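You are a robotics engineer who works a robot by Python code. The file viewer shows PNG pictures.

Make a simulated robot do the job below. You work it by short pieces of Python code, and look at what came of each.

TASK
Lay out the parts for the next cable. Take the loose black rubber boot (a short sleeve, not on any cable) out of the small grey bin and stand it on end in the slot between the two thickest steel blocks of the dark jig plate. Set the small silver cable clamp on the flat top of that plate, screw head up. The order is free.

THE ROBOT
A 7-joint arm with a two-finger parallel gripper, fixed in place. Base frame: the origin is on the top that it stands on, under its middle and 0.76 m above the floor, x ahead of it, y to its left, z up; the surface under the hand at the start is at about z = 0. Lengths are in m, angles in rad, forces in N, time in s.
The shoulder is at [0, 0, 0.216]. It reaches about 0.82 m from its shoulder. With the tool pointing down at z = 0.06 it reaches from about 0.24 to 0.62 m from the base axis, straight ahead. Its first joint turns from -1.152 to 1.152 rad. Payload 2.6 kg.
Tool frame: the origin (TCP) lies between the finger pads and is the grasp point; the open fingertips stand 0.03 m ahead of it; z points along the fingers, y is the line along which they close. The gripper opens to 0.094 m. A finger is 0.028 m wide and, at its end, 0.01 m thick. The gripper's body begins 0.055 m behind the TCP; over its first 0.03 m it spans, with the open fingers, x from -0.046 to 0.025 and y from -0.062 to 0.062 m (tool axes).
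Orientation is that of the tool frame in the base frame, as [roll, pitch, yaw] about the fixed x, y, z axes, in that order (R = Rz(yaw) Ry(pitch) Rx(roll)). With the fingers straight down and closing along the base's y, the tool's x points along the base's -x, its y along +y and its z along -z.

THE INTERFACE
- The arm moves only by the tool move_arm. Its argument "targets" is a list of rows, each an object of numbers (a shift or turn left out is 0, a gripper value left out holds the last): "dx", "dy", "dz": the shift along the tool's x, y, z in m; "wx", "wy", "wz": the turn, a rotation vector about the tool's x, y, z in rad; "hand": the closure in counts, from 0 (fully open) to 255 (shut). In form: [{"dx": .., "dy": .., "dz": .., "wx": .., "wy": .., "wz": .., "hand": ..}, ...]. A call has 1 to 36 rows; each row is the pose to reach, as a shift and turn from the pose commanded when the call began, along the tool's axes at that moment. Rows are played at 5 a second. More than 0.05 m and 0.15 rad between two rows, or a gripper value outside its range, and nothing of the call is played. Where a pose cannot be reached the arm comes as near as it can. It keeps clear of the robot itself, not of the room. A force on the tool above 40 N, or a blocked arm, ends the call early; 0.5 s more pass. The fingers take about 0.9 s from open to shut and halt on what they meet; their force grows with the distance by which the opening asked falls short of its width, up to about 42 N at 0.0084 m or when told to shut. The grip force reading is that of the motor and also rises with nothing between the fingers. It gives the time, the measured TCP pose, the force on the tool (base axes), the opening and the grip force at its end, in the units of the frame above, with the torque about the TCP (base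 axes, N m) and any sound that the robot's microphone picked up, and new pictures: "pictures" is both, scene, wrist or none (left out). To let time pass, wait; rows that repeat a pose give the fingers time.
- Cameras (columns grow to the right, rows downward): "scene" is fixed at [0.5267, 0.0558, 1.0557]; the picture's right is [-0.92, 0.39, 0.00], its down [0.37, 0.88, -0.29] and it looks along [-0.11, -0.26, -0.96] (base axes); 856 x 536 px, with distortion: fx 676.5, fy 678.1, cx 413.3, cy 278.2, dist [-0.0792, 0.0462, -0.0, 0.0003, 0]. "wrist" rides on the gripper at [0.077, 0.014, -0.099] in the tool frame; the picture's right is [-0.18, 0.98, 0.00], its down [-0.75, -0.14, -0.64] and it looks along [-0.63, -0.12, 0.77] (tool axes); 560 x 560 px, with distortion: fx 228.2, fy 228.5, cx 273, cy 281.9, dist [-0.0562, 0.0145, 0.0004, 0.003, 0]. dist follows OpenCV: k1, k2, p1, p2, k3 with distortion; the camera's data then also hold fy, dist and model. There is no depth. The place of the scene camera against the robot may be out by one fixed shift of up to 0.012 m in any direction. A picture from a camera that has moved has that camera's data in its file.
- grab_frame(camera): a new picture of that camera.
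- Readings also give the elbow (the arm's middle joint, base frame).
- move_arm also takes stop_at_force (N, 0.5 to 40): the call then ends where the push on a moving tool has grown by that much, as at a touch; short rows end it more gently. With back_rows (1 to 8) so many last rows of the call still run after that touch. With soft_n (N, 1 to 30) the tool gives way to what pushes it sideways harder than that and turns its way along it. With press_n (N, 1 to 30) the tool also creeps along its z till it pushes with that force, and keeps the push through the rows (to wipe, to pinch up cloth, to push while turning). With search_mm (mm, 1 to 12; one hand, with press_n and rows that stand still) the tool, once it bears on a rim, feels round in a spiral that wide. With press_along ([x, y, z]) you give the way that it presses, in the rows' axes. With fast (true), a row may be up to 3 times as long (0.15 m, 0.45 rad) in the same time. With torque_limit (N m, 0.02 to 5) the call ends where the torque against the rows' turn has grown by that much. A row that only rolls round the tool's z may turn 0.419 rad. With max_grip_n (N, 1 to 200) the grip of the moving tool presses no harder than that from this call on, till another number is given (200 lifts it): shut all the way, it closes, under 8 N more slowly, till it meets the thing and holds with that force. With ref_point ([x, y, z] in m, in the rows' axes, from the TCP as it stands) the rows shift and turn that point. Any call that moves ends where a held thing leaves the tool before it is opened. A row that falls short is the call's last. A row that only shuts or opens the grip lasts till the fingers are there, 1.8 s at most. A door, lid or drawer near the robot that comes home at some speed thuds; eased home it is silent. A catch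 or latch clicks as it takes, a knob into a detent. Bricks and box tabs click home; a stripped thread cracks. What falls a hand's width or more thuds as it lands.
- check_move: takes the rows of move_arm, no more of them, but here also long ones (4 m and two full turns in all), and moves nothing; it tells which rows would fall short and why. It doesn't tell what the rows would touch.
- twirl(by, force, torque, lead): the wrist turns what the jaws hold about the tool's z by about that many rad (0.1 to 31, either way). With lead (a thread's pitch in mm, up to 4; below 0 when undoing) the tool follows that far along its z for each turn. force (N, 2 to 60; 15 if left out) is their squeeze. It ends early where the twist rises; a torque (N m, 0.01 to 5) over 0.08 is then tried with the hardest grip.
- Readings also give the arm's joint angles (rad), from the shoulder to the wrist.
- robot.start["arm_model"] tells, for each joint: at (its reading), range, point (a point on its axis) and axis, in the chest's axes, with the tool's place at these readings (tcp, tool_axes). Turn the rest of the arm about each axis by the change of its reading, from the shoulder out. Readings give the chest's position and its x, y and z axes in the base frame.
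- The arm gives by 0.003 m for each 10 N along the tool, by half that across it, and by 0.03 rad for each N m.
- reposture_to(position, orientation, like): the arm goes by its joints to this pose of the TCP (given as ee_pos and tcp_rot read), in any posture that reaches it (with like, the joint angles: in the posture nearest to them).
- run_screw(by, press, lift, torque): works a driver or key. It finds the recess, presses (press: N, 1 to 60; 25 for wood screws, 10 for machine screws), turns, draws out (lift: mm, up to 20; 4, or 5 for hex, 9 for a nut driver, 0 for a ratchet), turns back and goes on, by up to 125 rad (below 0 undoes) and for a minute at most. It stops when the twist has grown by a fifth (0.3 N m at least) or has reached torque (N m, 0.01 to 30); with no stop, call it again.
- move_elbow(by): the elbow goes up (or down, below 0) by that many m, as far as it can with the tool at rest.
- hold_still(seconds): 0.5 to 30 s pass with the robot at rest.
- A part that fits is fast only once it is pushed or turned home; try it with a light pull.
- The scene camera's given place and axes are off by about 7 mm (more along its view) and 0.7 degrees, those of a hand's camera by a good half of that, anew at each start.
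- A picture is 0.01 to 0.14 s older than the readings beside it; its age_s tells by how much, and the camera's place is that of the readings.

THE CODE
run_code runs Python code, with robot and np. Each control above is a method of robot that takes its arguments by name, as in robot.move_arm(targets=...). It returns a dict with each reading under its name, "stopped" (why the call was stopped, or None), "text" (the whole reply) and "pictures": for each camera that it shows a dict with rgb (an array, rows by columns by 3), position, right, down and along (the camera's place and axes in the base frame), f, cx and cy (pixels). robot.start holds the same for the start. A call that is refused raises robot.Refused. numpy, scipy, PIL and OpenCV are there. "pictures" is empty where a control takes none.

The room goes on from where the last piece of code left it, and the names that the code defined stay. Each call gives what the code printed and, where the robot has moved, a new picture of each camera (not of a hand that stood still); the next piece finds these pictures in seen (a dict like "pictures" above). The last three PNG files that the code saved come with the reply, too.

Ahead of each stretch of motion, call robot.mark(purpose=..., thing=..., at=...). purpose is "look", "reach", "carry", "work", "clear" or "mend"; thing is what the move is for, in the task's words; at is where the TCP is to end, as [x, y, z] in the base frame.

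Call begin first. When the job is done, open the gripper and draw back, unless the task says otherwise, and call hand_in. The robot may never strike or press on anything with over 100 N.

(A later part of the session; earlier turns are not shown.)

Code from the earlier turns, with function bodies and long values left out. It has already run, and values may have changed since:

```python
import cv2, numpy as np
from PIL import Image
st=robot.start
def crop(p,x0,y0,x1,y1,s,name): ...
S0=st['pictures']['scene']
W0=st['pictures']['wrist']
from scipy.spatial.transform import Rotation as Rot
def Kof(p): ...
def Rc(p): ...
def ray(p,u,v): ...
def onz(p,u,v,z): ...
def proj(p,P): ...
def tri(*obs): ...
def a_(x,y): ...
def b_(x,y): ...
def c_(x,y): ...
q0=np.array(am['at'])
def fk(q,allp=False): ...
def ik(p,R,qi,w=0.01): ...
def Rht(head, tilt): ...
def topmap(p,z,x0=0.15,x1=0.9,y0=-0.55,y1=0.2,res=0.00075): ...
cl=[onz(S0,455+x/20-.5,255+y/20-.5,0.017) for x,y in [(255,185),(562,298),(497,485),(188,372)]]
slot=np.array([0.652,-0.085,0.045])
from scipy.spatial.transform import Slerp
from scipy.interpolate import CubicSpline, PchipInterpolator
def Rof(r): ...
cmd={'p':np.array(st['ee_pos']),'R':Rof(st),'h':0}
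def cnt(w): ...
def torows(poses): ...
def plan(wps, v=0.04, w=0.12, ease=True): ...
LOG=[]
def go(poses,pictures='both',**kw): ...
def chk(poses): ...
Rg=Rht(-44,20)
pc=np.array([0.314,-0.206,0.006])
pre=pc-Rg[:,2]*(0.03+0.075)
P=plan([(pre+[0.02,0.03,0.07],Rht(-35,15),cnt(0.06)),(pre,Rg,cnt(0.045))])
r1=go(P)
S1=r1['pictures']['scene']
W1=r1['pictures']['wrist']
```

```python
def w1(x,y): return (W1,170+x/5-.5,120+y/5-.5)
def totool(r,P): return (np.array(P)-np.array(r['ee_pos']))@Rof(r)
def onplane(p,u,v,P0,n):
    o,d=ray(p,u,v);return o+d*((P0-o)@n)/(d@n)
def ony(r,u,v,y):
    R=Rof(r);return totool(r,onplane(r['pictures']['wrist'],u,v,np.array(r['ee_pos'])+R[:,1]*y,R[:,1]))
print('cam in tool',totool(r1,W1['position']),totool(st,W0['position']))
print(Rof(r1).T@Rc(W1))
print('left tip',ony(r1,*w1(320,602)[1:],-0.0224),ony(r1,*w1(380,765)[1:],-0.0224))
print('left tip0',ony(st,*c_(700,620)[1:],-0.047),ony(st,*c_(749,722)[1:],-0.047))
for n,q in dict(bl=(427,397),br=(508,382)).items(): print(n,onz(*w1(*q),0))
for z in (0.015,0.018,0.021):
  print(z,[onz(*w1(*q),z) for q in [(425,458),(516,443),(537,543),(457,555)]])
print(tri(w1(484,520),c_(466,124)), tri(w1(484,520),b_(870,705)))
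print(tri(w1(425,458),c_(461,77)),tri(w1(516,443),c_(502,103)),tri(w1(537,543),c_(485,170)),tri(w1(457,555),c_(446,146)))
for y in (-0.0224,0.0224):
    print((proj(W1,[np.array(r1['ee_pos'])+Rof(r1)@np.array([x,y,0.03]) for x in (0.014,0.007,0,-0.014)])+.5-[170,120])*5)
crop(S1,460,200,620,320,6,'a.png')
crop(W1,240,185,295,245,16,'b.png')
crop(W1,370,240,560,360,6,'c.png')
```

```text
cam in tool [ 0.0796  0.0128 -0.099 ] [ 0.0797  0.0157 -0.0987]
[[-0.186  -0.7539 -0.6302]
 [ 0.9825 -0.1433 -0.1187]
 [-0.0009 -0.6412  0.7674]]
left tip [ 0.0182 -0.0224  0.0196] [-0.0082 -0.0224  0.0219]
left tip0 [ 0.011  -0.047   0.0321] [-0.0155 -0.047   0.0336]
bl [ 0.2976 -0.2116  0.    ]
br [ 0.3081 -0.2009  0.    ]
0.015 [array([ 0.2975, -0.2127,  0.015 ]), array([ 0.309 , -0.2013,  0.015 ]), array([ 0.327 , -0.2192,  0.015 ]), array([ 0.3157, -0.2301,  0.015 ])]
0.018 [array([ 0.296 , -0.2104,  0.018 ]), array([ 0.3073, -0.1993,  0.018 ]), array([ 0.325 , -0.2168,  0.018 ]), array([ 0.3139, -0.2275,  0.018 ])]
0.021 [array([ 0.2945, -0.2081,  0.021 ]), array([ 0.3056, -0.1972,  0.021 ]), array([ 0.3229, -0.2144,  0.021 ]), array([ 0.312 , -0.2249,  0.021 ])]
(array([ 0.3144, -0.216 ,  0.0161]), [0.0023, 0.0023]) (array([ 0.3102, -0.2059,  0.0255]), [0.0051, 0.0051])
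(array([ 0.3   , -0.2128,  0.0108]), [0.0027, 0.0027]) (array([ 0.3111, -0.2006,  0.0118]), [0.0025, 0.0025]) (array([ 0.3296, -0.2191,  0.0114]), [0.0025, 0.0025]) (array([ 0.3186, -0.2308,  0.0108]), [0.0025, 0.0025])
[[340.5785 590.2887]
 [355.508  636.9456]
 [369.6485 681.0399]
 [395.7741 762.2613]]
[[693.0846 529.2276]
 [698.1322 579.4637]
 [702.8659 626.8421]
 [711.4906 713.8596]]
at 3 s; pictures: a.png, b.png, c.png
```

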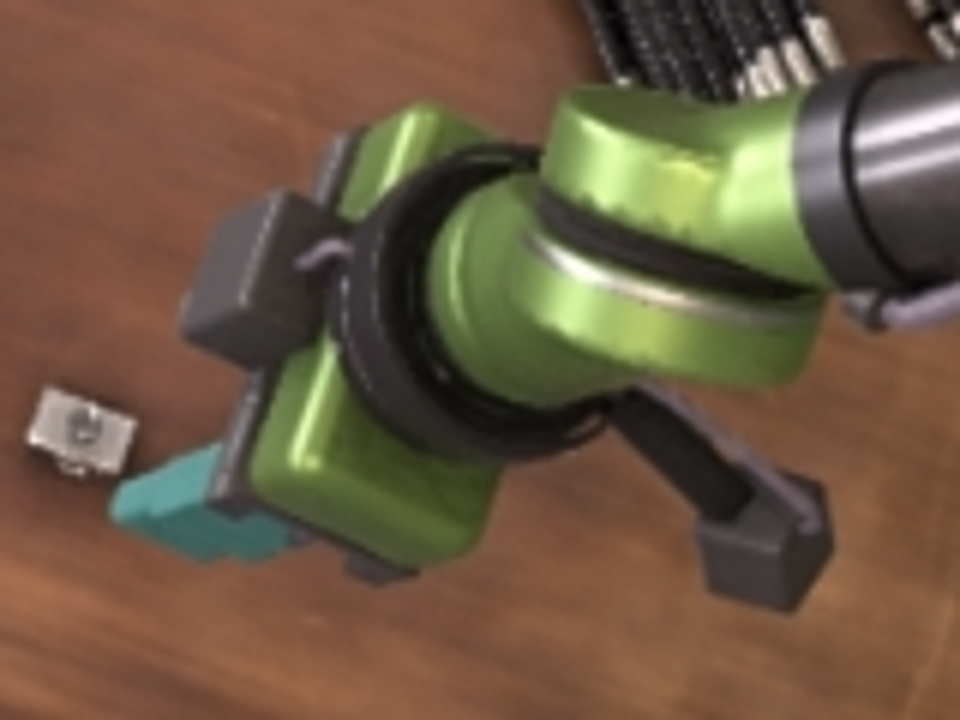

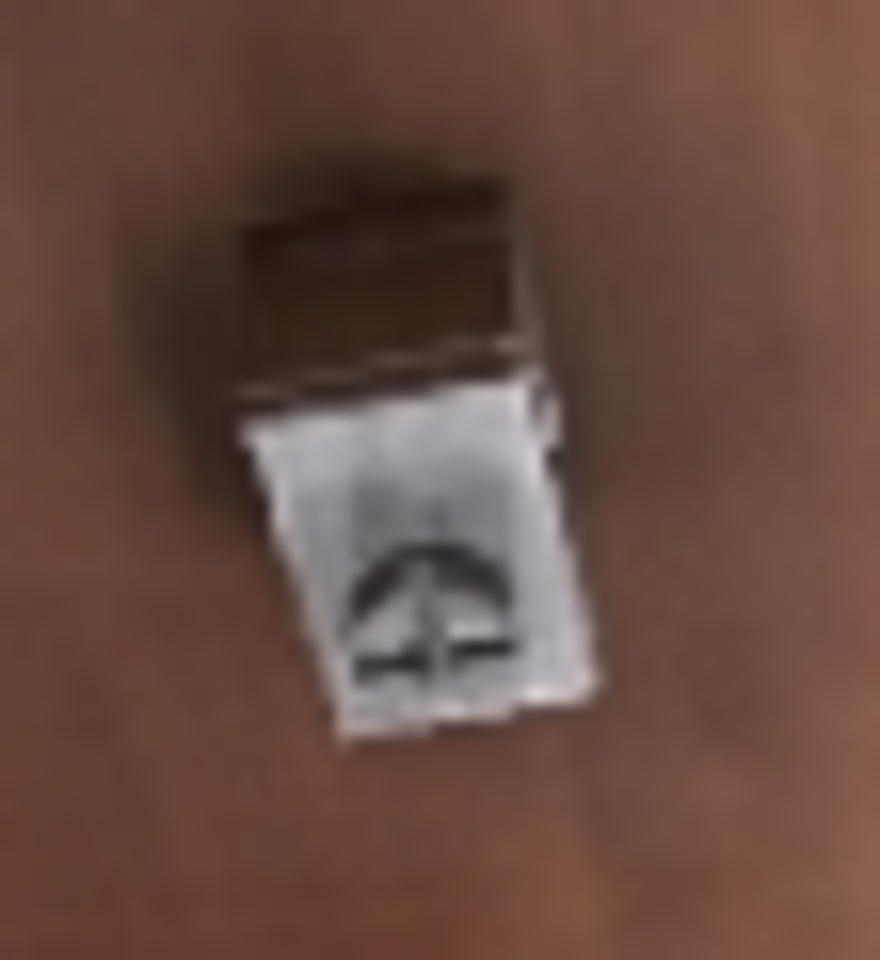

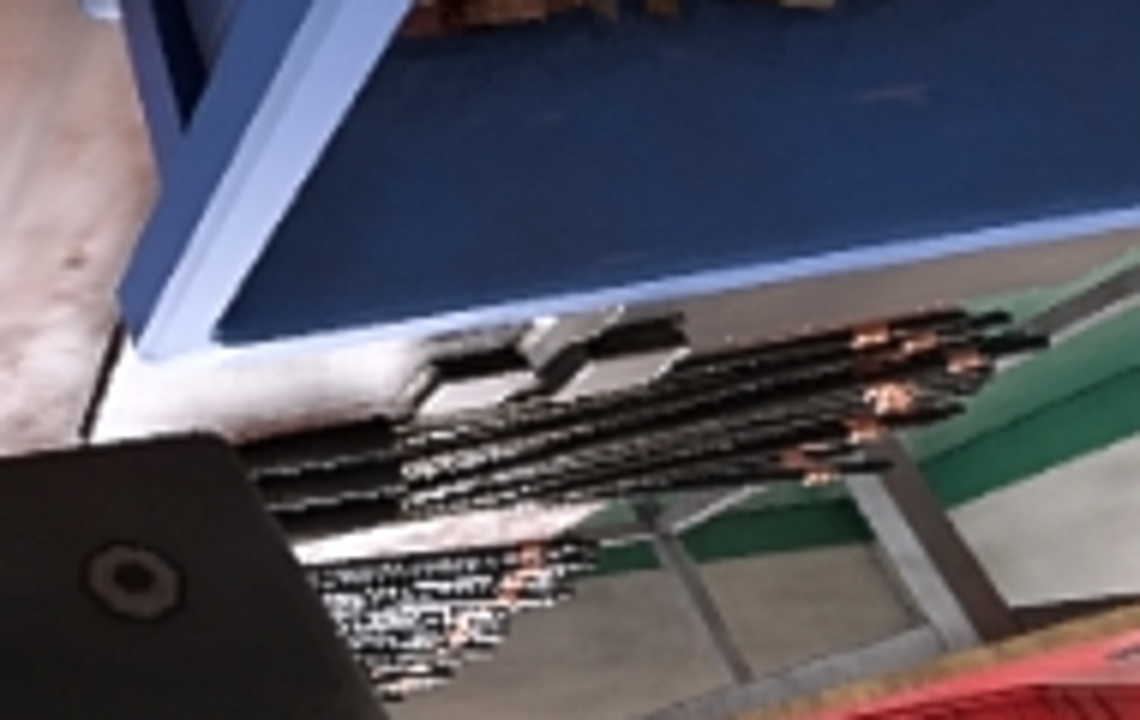

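```python
Rg=Rht(-45,20)
tip=np.array([0.3155,-0.2158,0.008]);g=tip-Rg[:,2]*0.03
robot.mark(purpose='reach',thing='silver cable clamp',at=g.tolist())
P=plan([(g-Rg[:,2]*0.03,Rg,cnt(0.04)),(g,Rg,cnt(0.036))],v=0.025)
r2=go(P)
W2=r2['pictures']['wrist']
crop(W2,200,180,340,320,7,'a.png')
```

```text
t: 5.0
ee_pos: [0.3075, -0.2072, 0.0356]
tcp_rot: [3.14, 0.346, 2.362]
force: [0.1, -0.3, 0.5]
torque: [0.0, 0.0, 0.01]
grip_width: 0.0404
grip_force: 0.0
joint angles: [0.394, 0.405, -0.175, 2.293, -0.126, 0.126, 0.298]
elbow: [0.1337, -0.0624, 0.4895]
joints allow a turn about the tool's z of: [4.189, -4.363]
chest position: [-0.0004, 0.0007, 0.2159]
chest axes: [[1.0, 0.0, 0.0], [0.0, 1.0, 0.0], [0.0, 0.0, 1.0]]
err [-0.0007  0.0013 -0.0006] [-0.0036  0.0031 -0.0055]
at 5 s; pictures: scene, wrist, a.png
```

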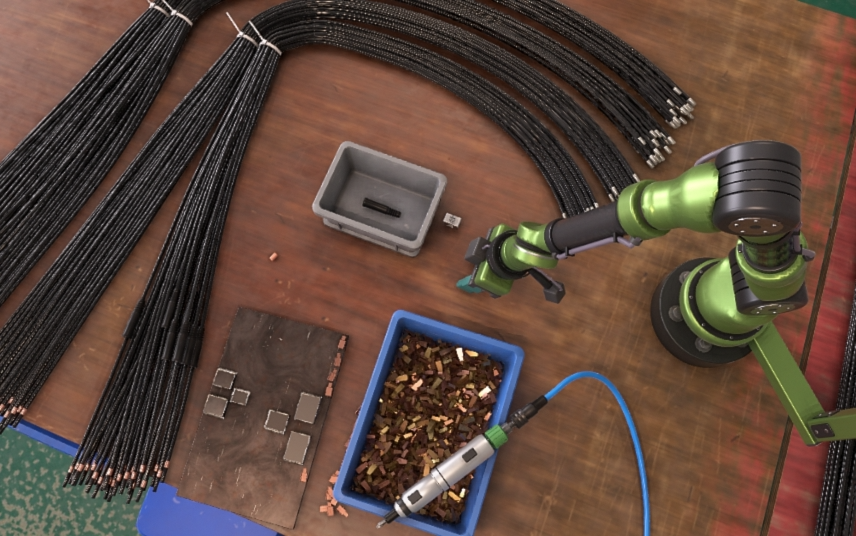

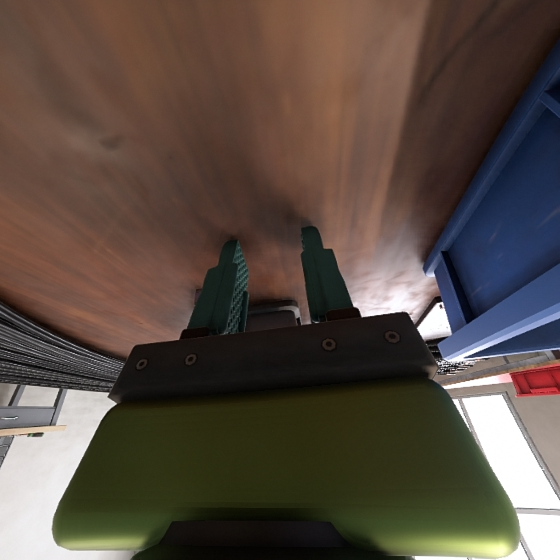

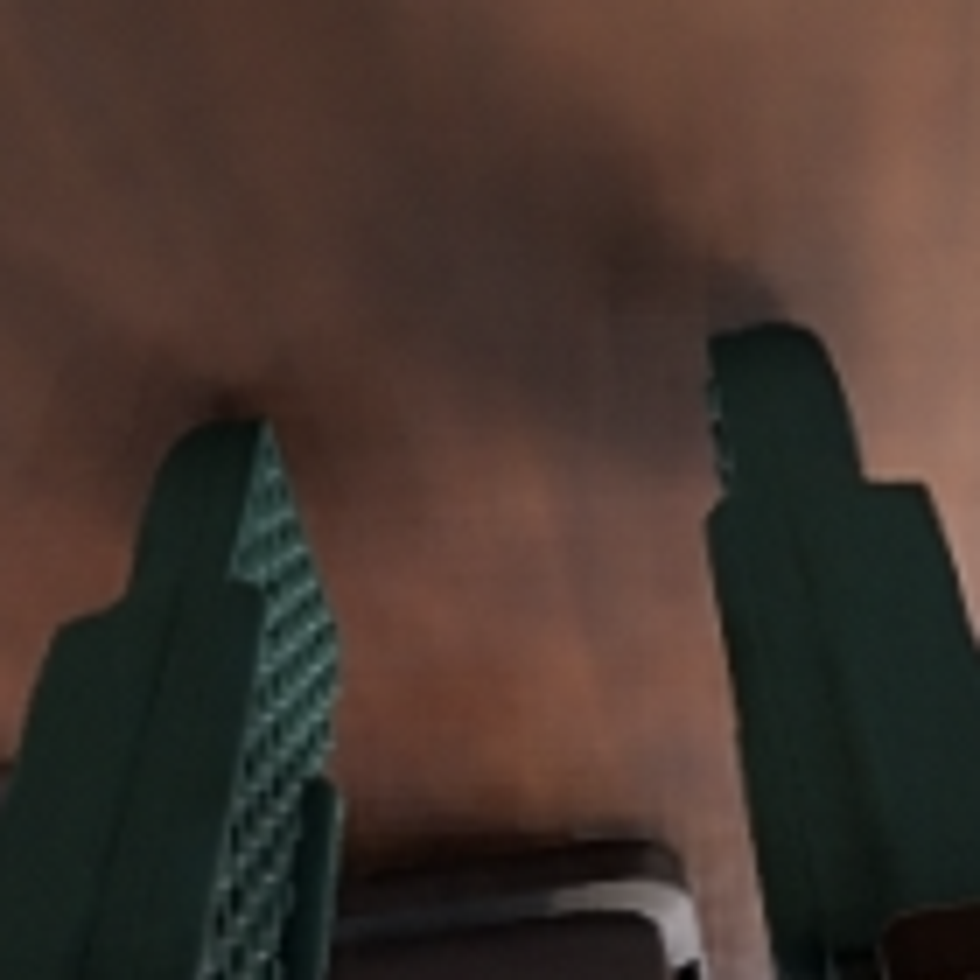

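```python
S2=seen['scene']
crop(S2,432,203,472,238,20,'a.png')
crop(S2,380,160,580,320,5,'b.png')
print(onz(S2,452,219.5,0.015),onz(S0,473.5,271,0.015))
d=np.abs(S2['rgb'].astype(int)-S0['rgb'].astype(int)).sum(2)
Image.fromarray(np.clip(d*2,0,255).astype(np.uint8)).save('c.png')
```

```text
[ 0.3072 -0.298   0.015 ] [ 0.3114 -0.2034  0.015 ]
at 5 s; pictures: a.png, b.png, c.png
```

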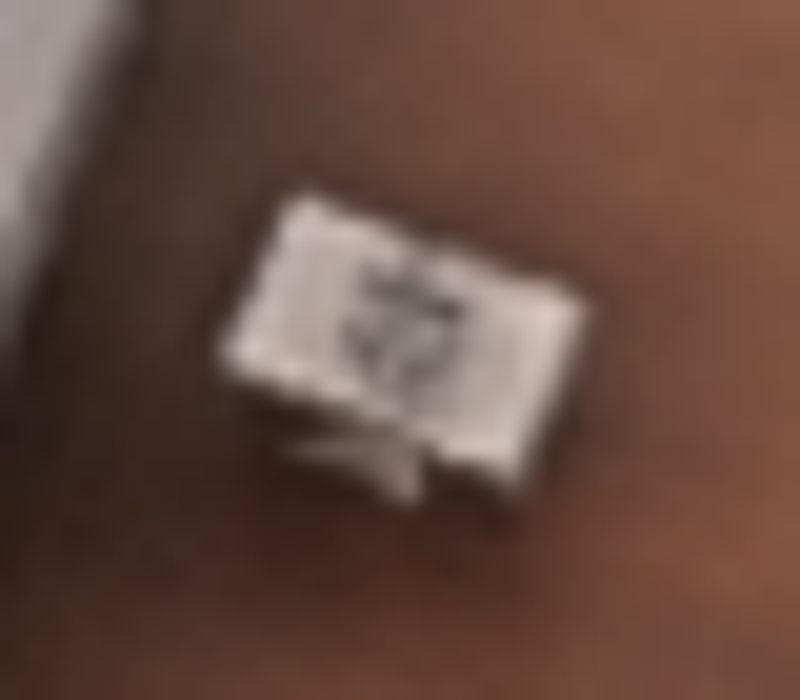

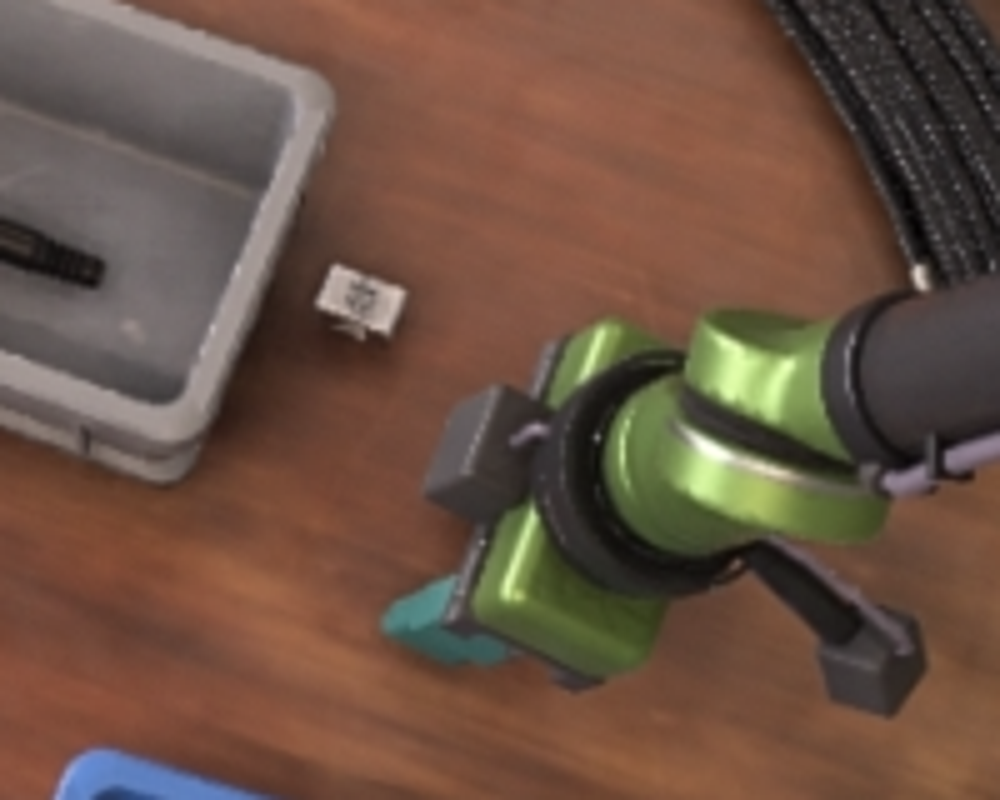

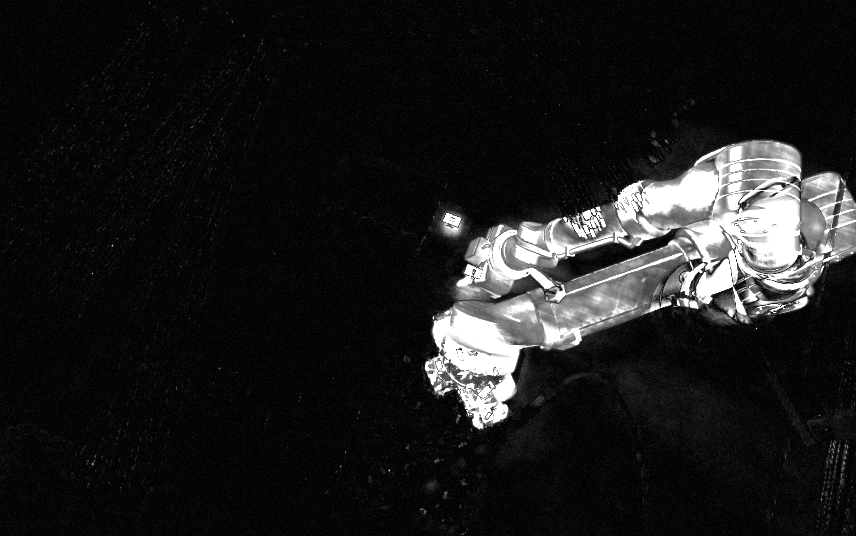

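```python
cl=[onz(S2,432+x/20-.5,203+y/20-.5,0.015) for x,y in [(298,190),(592,303),(515,485),(218,365)]]
print(np.mean(cl,0),np.degrees(np.arctan2(*(cl[0]-cl[1]+cl[3]-cl[2])[1::-1])))
print(onz(*b_(735,250),0.075),onz(*b_(612,580),0.075))
Rg=Rht(-44,20)
tip=np.array([0.311,-0.310,0.008]);g=tip-Rg[:,2]*0.03;pre=g-Rg[:,2]*0.05
robot.mark(purpose='mend',thing='silver cable clamp',at=pre.tolist())
P=plan([(cmd['p']+[-0.008,-0.015,0.033],Rg,cnt(0.042)),(pre,Rg,cnt(0.042))],v=0.03)
r3=go(P)
W3=r3['pictures']['wrist'];S3=r3['pictures']['scene']
crop(W3,200,180,340,320,7,'a.png')
```

```text
[ 0.3074 -0.2985  0.015 ] -45.963238234876485
[ 0.3003 -0.343   0.075 ] [ 0.3798 -0.2566  0.075 ]
t: 6.6
ee_pos: [0.2914, -0.2891, 0.0822]
tcp_rot: [3.139, 0.347, 2.375]
force: [0.6, -0.1, -0.6]
torque: [-0.03, 0.0, -0.02]
grip_width: 0.0422
grip_force: 0.1
joint angles: [0.805, 0.344, 0.017, 2.136, -0.073, 0.361, -0.127]
elbow: [0.0917, -0.0921, 0.4969]
joints allow a turn about the tool's z of: [4.363, -3.142]
chest position: [-0.0004, 0.0007, 0.2159]
chest axes: [[1.0, 0.0, 0.0], [0.0, 1.0, 0.0], [0.0, 0.0, 1.0]]
err [ 0.0001  0.0019 -0.001 ] [-0.0031  0.0021 -0.0013]
at 7 s; pictures: scene, wrist, a.png
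```

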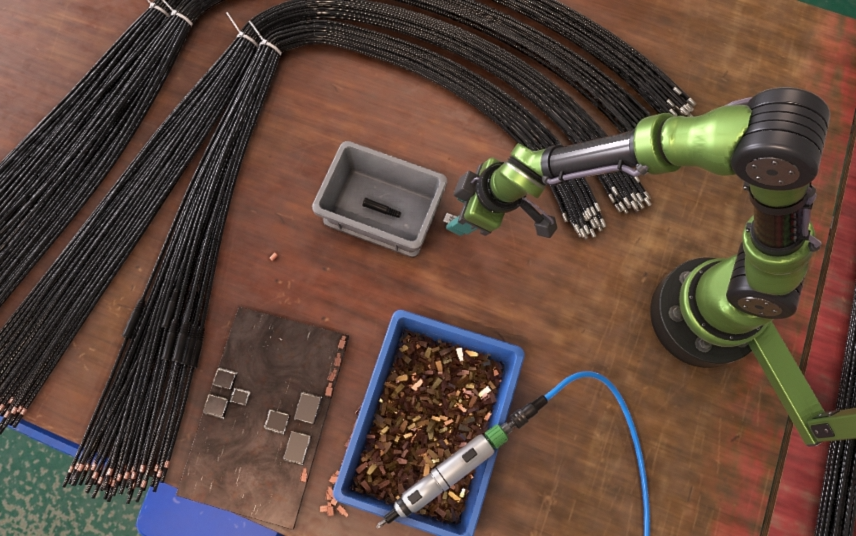

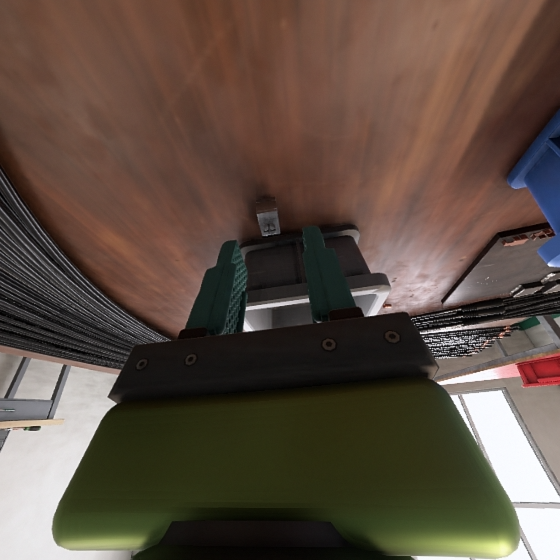

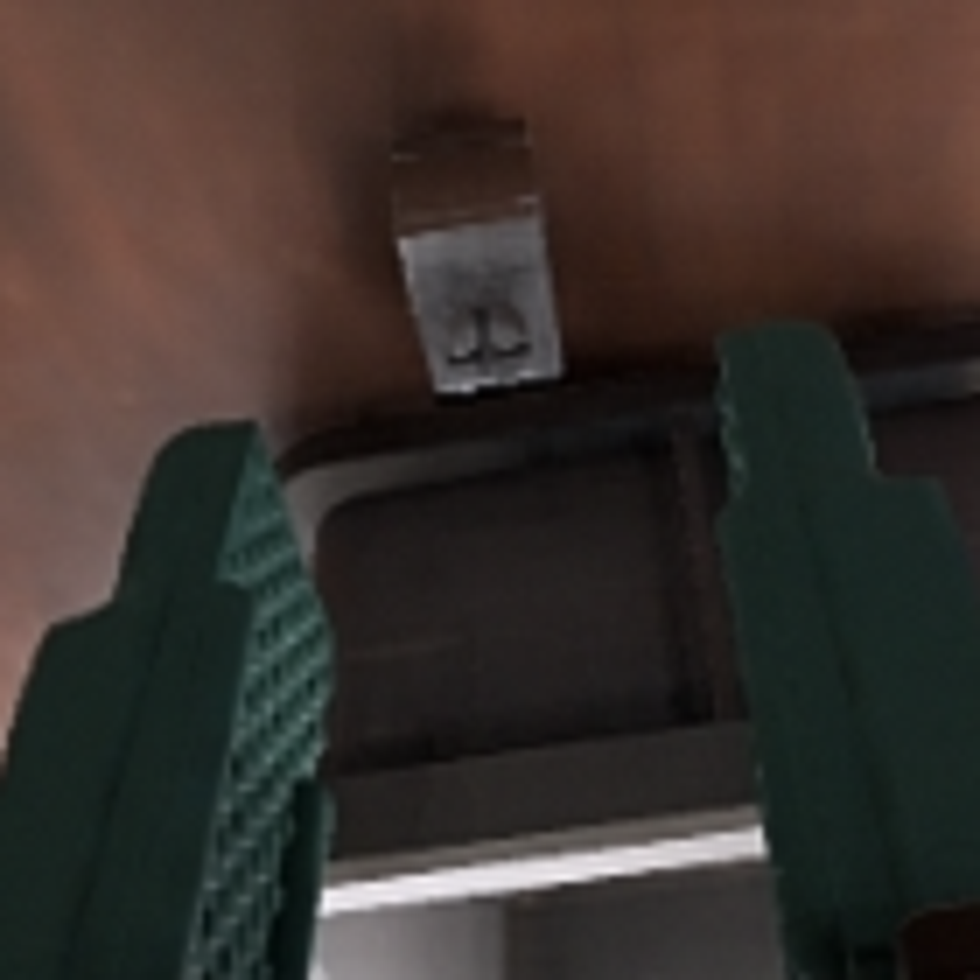

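```python
def w3(x,y): return (W3,200+x/7-.5,180+y/7-.5)
c=np.array([onz(*w3(*q),0.015) for q in [(397,237),(541,215),(565,377),(437,395)]]);print(c,c.mean(0),np.degrees(np.arctan2(*(c[2]-c[1]+c[3]-c[0])[1::-1])))
print([onz(*w3(*q),0.0) for q in [(393,140),(525,118)]])
print('bin foot',[onz(*w3(*q),0.0) for q in [(330,430),(600,368),(950,320)]])
print('rim',[[onz(*w3(*q),z) for q in [(330,888),(760,828)]] for z in (0.07,0.08)])
print(totool(r3,W3['position']),totool(r2,W2['position']))
for r in (st,r1,r2,r3): print(fk(np.array(r['joint angles']))[0]-r['ee_pos'])
crop(W3,230,210,410,340,6,'a.png')
crop(W3,420,200,560,340,7,'b.png')
```

```text
[[ 0.2938 -0.309   0.015 ]
 [ 0.3053 -0.2979  0.015 ]
 [ 0.3234 -0.317   0.015 ]
 [ 0.3118 -0.328   0.015 ]] [ 0.3086 -0.313   0.015 ] -46.4374976844758
[array([ 0.2933, -0.3084,  0.    ]), array([ 0.3042, -0.2977,  0.    ])]
bin foot [array([ 0.3129, -0.3555,  0.    ]), array([ 0.3375, -0.3253,  0.    ]), array([ 0.3717, -0.2927,  0.    ])]
rim [[array([ 0.3128, -0.3563,  0.07  ]), array([ 0.3478, -0.3192,  0.07  ])], [array([ 0.3016, -0.3375,  0.08  ]), array([ 0.3322, -0.3051,  0.08  ])]]
[ 0.0768  0.0129 -0.0994] [ 0.0758  0.0146 -0.0993]
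[-0.0001  0.0006 -0.0001]
[-0.0007 -0.0001 -0.0008]
[ 0.0015 -0.0015  0.    ]
[-0.0001 -0.0017  0.0008]
at 7 s; pictures: a.png, b.png
```

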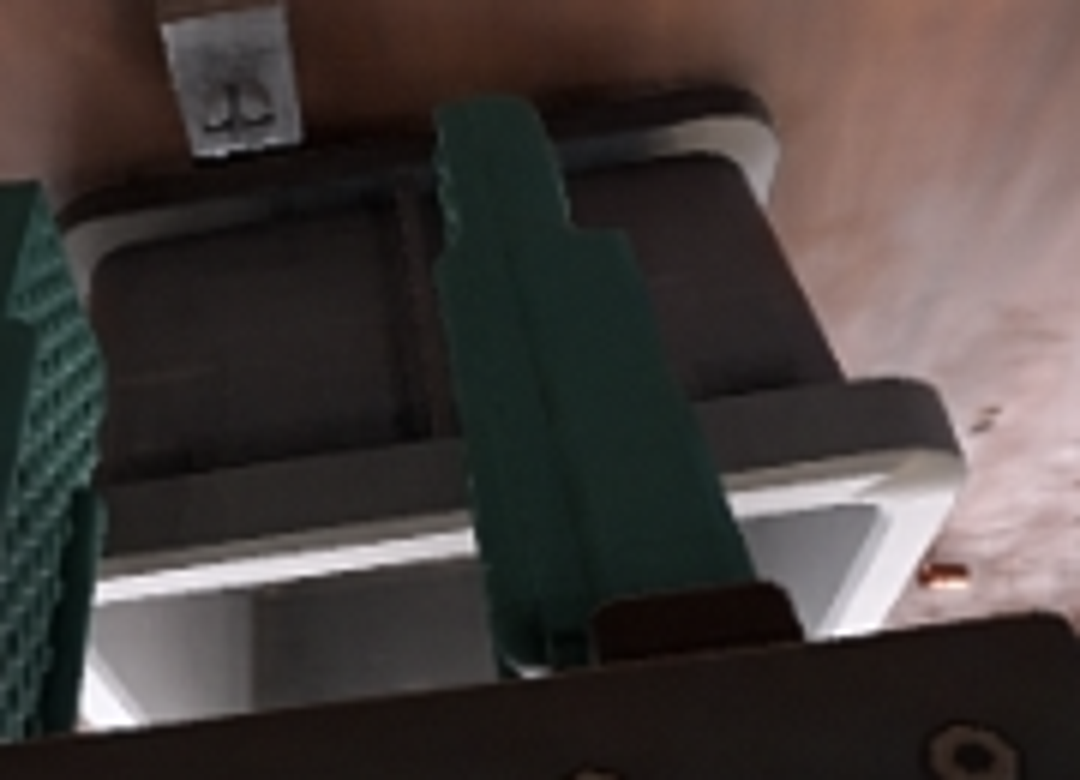

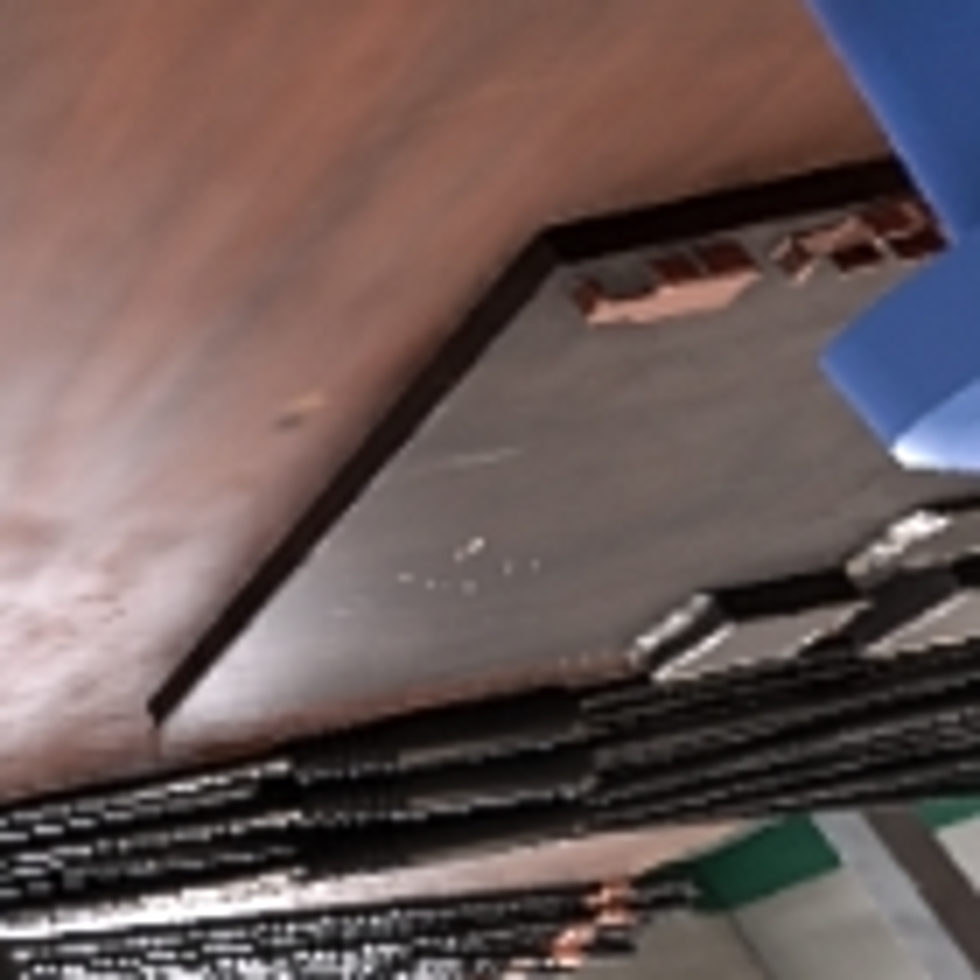

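```python
Rg=Rht(-46,20)
tip=np.array([0.311,-0.3128,0.0085]);g=tip-Rg[:,2]*0.03
robot.mark(purpose='reach',thing='silver cable clamp',at=g.tolist())
P=plan([(g,Rg,cnt(0.036))],v=0.022)
r4=go(P)
W4=r4['pictures']['wrist'];S4=r4['pictures']['scene']
crop(W4,200,180,340,320,7,'a.png')
```

```text
t: 7.9
ee_pos: [0.304, -0.3055, 0.0362]
tcp_rot: [3.138, 0.346, 2.343]
force: [-0.1, 0.4, 1.4]
torque: [0.0, 0.0, -0.01]
grip_width: 0.0362
grip_force: 0.1
joint angles: [0.78, 0.511, -0.007, 2.073, -0.045, 0.243, -0.066]
elbow: [0.1263, -0.1218, 0.4727]
joints allow a turn about the tool's z of: [4.363, -3.665]
chest position: [-0.0004, 0.0007, 0.2159]
chest axes: [[1.0, 0.0, 0.0], [0.0, 1.0, 0.0], [0.0, 0.0, 1.0]]
err [ 0.0001 -0.0001 -0.0005] [-0.005   0.0031 -0.004 ]
at 8 s; pictures: scene, wrist, a.png
```

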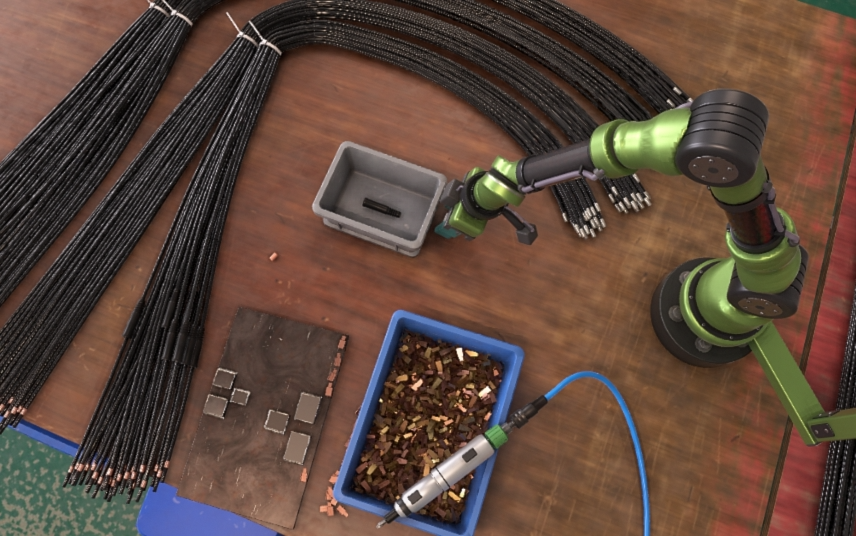

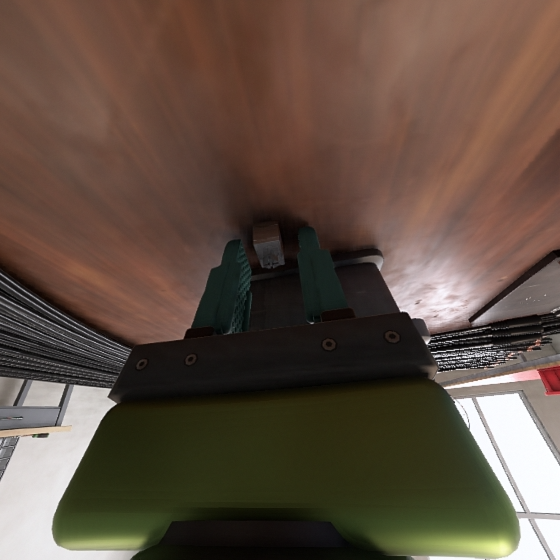

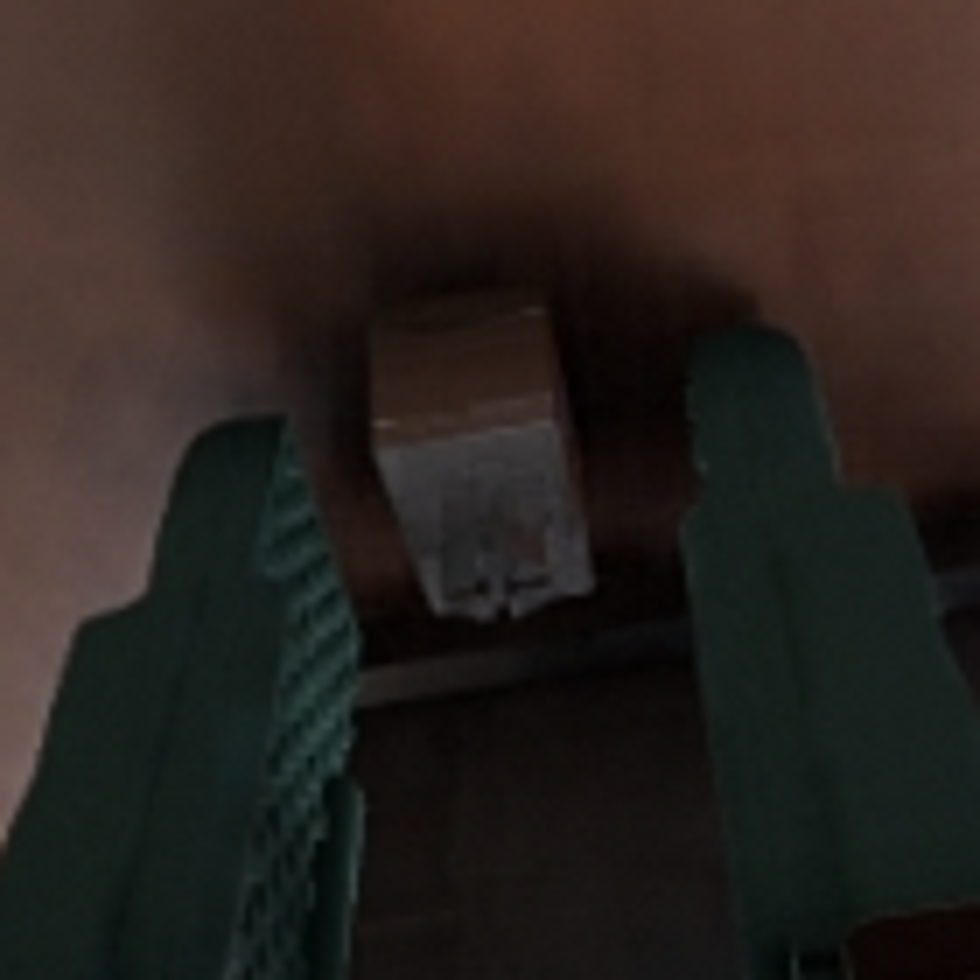

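```python
r5=go([(cmd['p'],cmd['R'],255)],max_grip_n=18)
W5=r5['pictures']['wrist']
crop(W5,200,180,340,320,7,'a.png')
```

```text
t: 9.7
ee_pos: [0.3035, -0.3054, 0.0364]
tcp_rot: [3.139, 0.348, 2.333]
force: [0.4, 0.5, 0.2]
mean force: [-0.06, 0.01, 0.16]
torque: [0.02, 0.03, 0.0]
grip_width: 0.0158
grip_force: 14.5
joint angles: [0.773, 0.51, -0.016, 2.077, -0.042, 0.241, -0.056]
elbow: [0.1255, -0.1223, 0.4745]
joints allow a turn about the tool's z of: [4.363, -3.665]
chest position: [-0.0004, 0.0007, 0.2159]
chest axes: [[1.0, 0.0, 0.0], [0.0, 1.0, 0.0], [0.0, 0.0, 1.0]]
err [-0.0004  0.     -0.0003] [-0.0006  0.0011  0.0054]
at 10 s; pictures: scene, wrist, a.png
```

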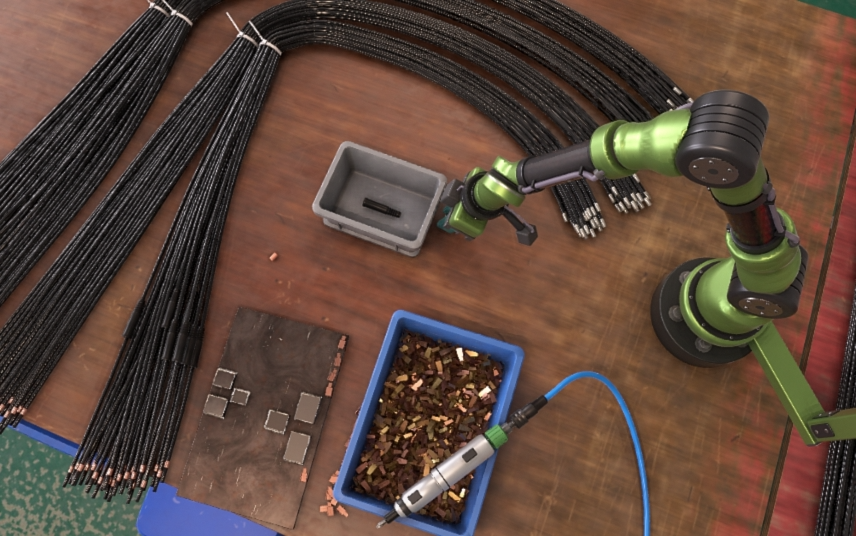

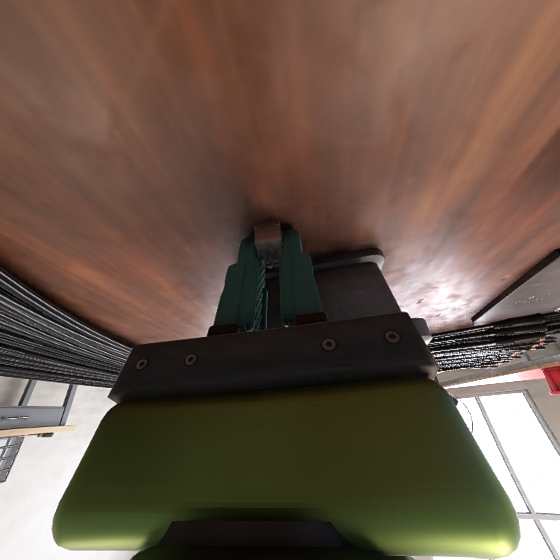

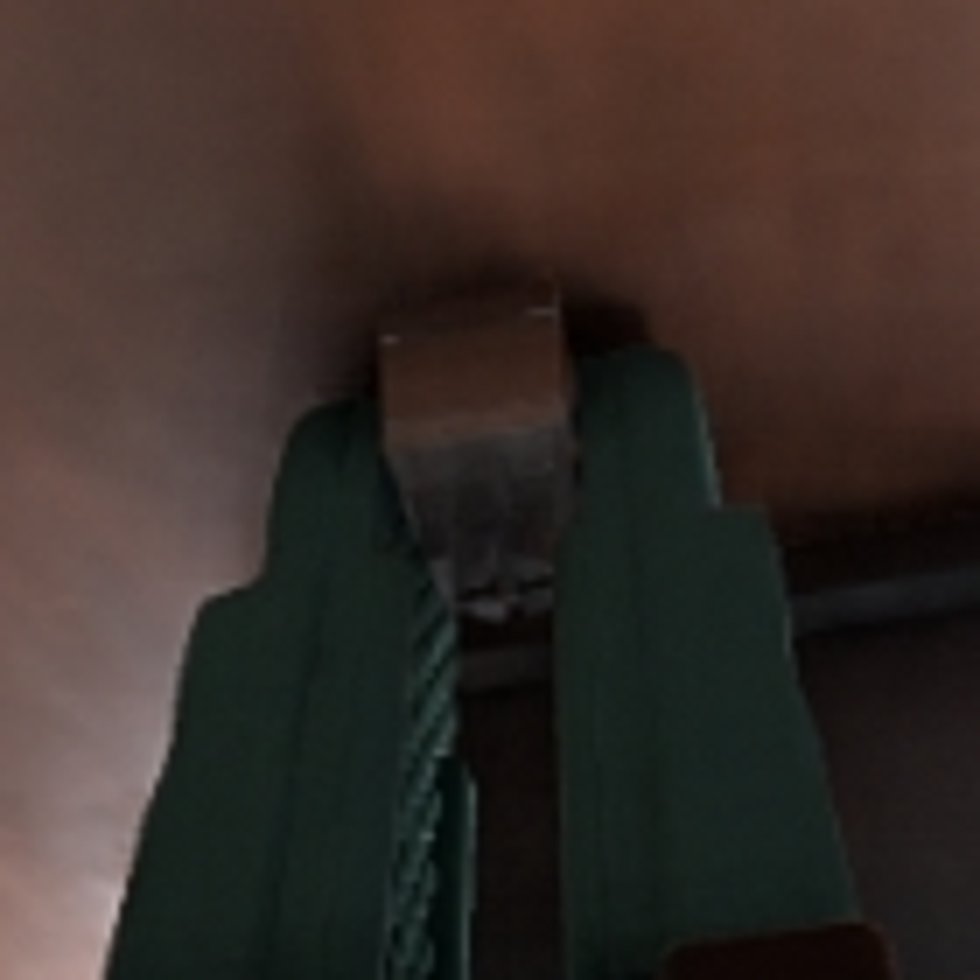

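```python
def w3b(x,y): return (W3,420+x/7-.5,200+y/7-.5)
print(onz(*w3b(542,233),0),onz(*w3b(556,266),0.008),onz(*w3b(148,700),0),onz(*w3b(158,728),0.008))
Rp=Rht(-18,20)
pre=np.array([0.608,-0.218,0.11])
robot.mark(purpose='carry',thing='silver cable clamp',at=pre.tolist())
P=plan([(cmd['p']+[-0.003,0.012,0.07],Rg,None),(np.array([0.36,-0.26,0.148]),Rht(-38,20),None),(np.array([0.52,-0.232,0.148]),Rht(-24,20),None),(pre,Rp,None)],v=0.04)
chk(P)
r6=go(P)
W6=r6['pictures']['wrist'];S6=r6['pictures']['scene']
crop(W6,200,140,560,340,3.5,'a.png')
```

```text
[ 0.532  -0.2013  0.    ] [ 0.5275 -0.2023  0.008 ] [ 0.6713 -0.3103  0.    ] [ 0.6693 -0.3104  0.008 ]
13 every row is in reach
t: 12.7
ee_pos: [0.6096, -0.2171, 0.1105]
tcp_rot: [-3.139, 0.347, 2.826]
force: [0.4, 0.7, 0.4]
torque: [0.0, 0.02, 0.0]
grip_width: 0.0156
grip_force: 15.3
joint angles: [0.38, 0.99, 0.079, 0.883, -0.36, 1.08, -0.293]
elbow: [0.2587, -0.1008, 0.3629]
joints allow a turn about the tool's z of: [3.665, -2.967]
chest position: [-0.0004, 0.0007, 0.2159]
chest axes: [[1.0, 0.0, 0.0], [0.0, 1.0, 0.0], [0.0, 0.0, 1.0]]
err [0.0016 0.0009 0.0005] [0.0031 0.0021 0.0013]
at 13 s; pictures: scene, wrist, a.png
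```

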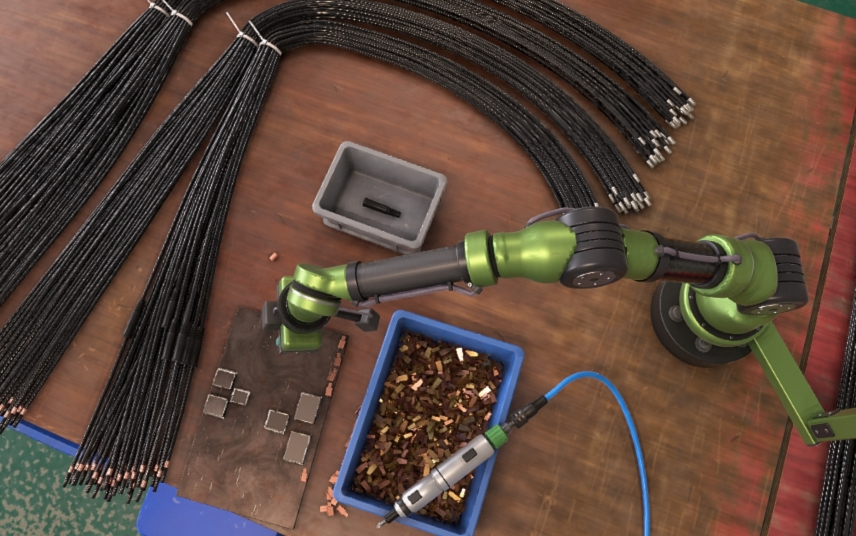

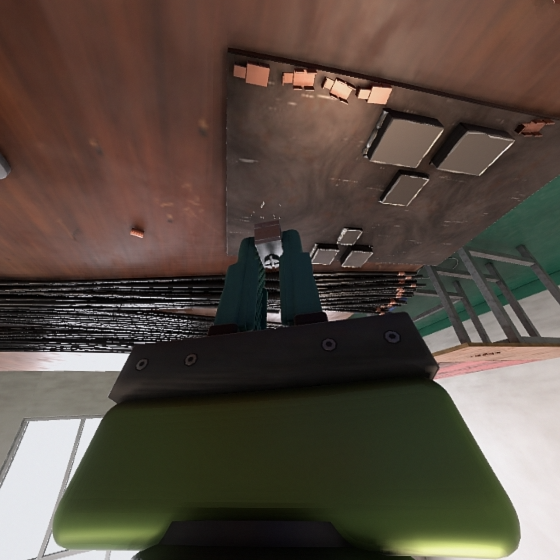

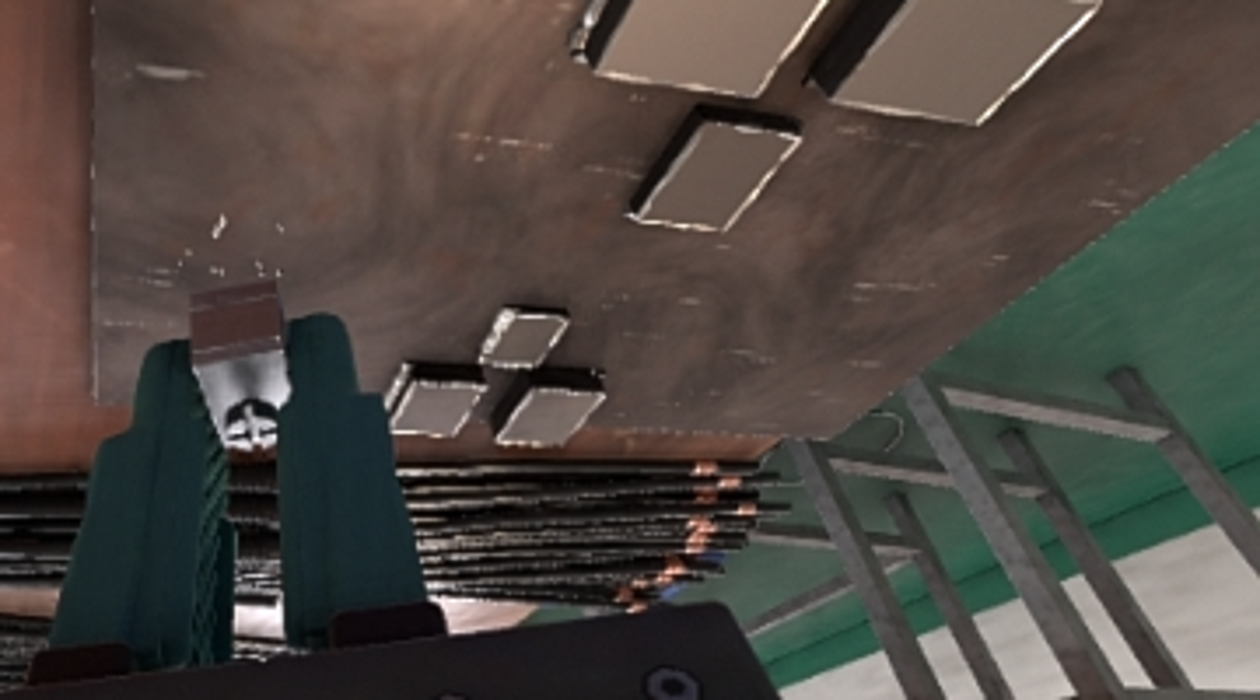

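```python
crop(W6,350,95,530,215,7,'a.png')
crop(W6,300,215,390,280,12,'b.png')
crop(W6,215,35,335,115,9,'c.png')
```

```text
at 13 s; pictures: a.png, b.png, c.png
```

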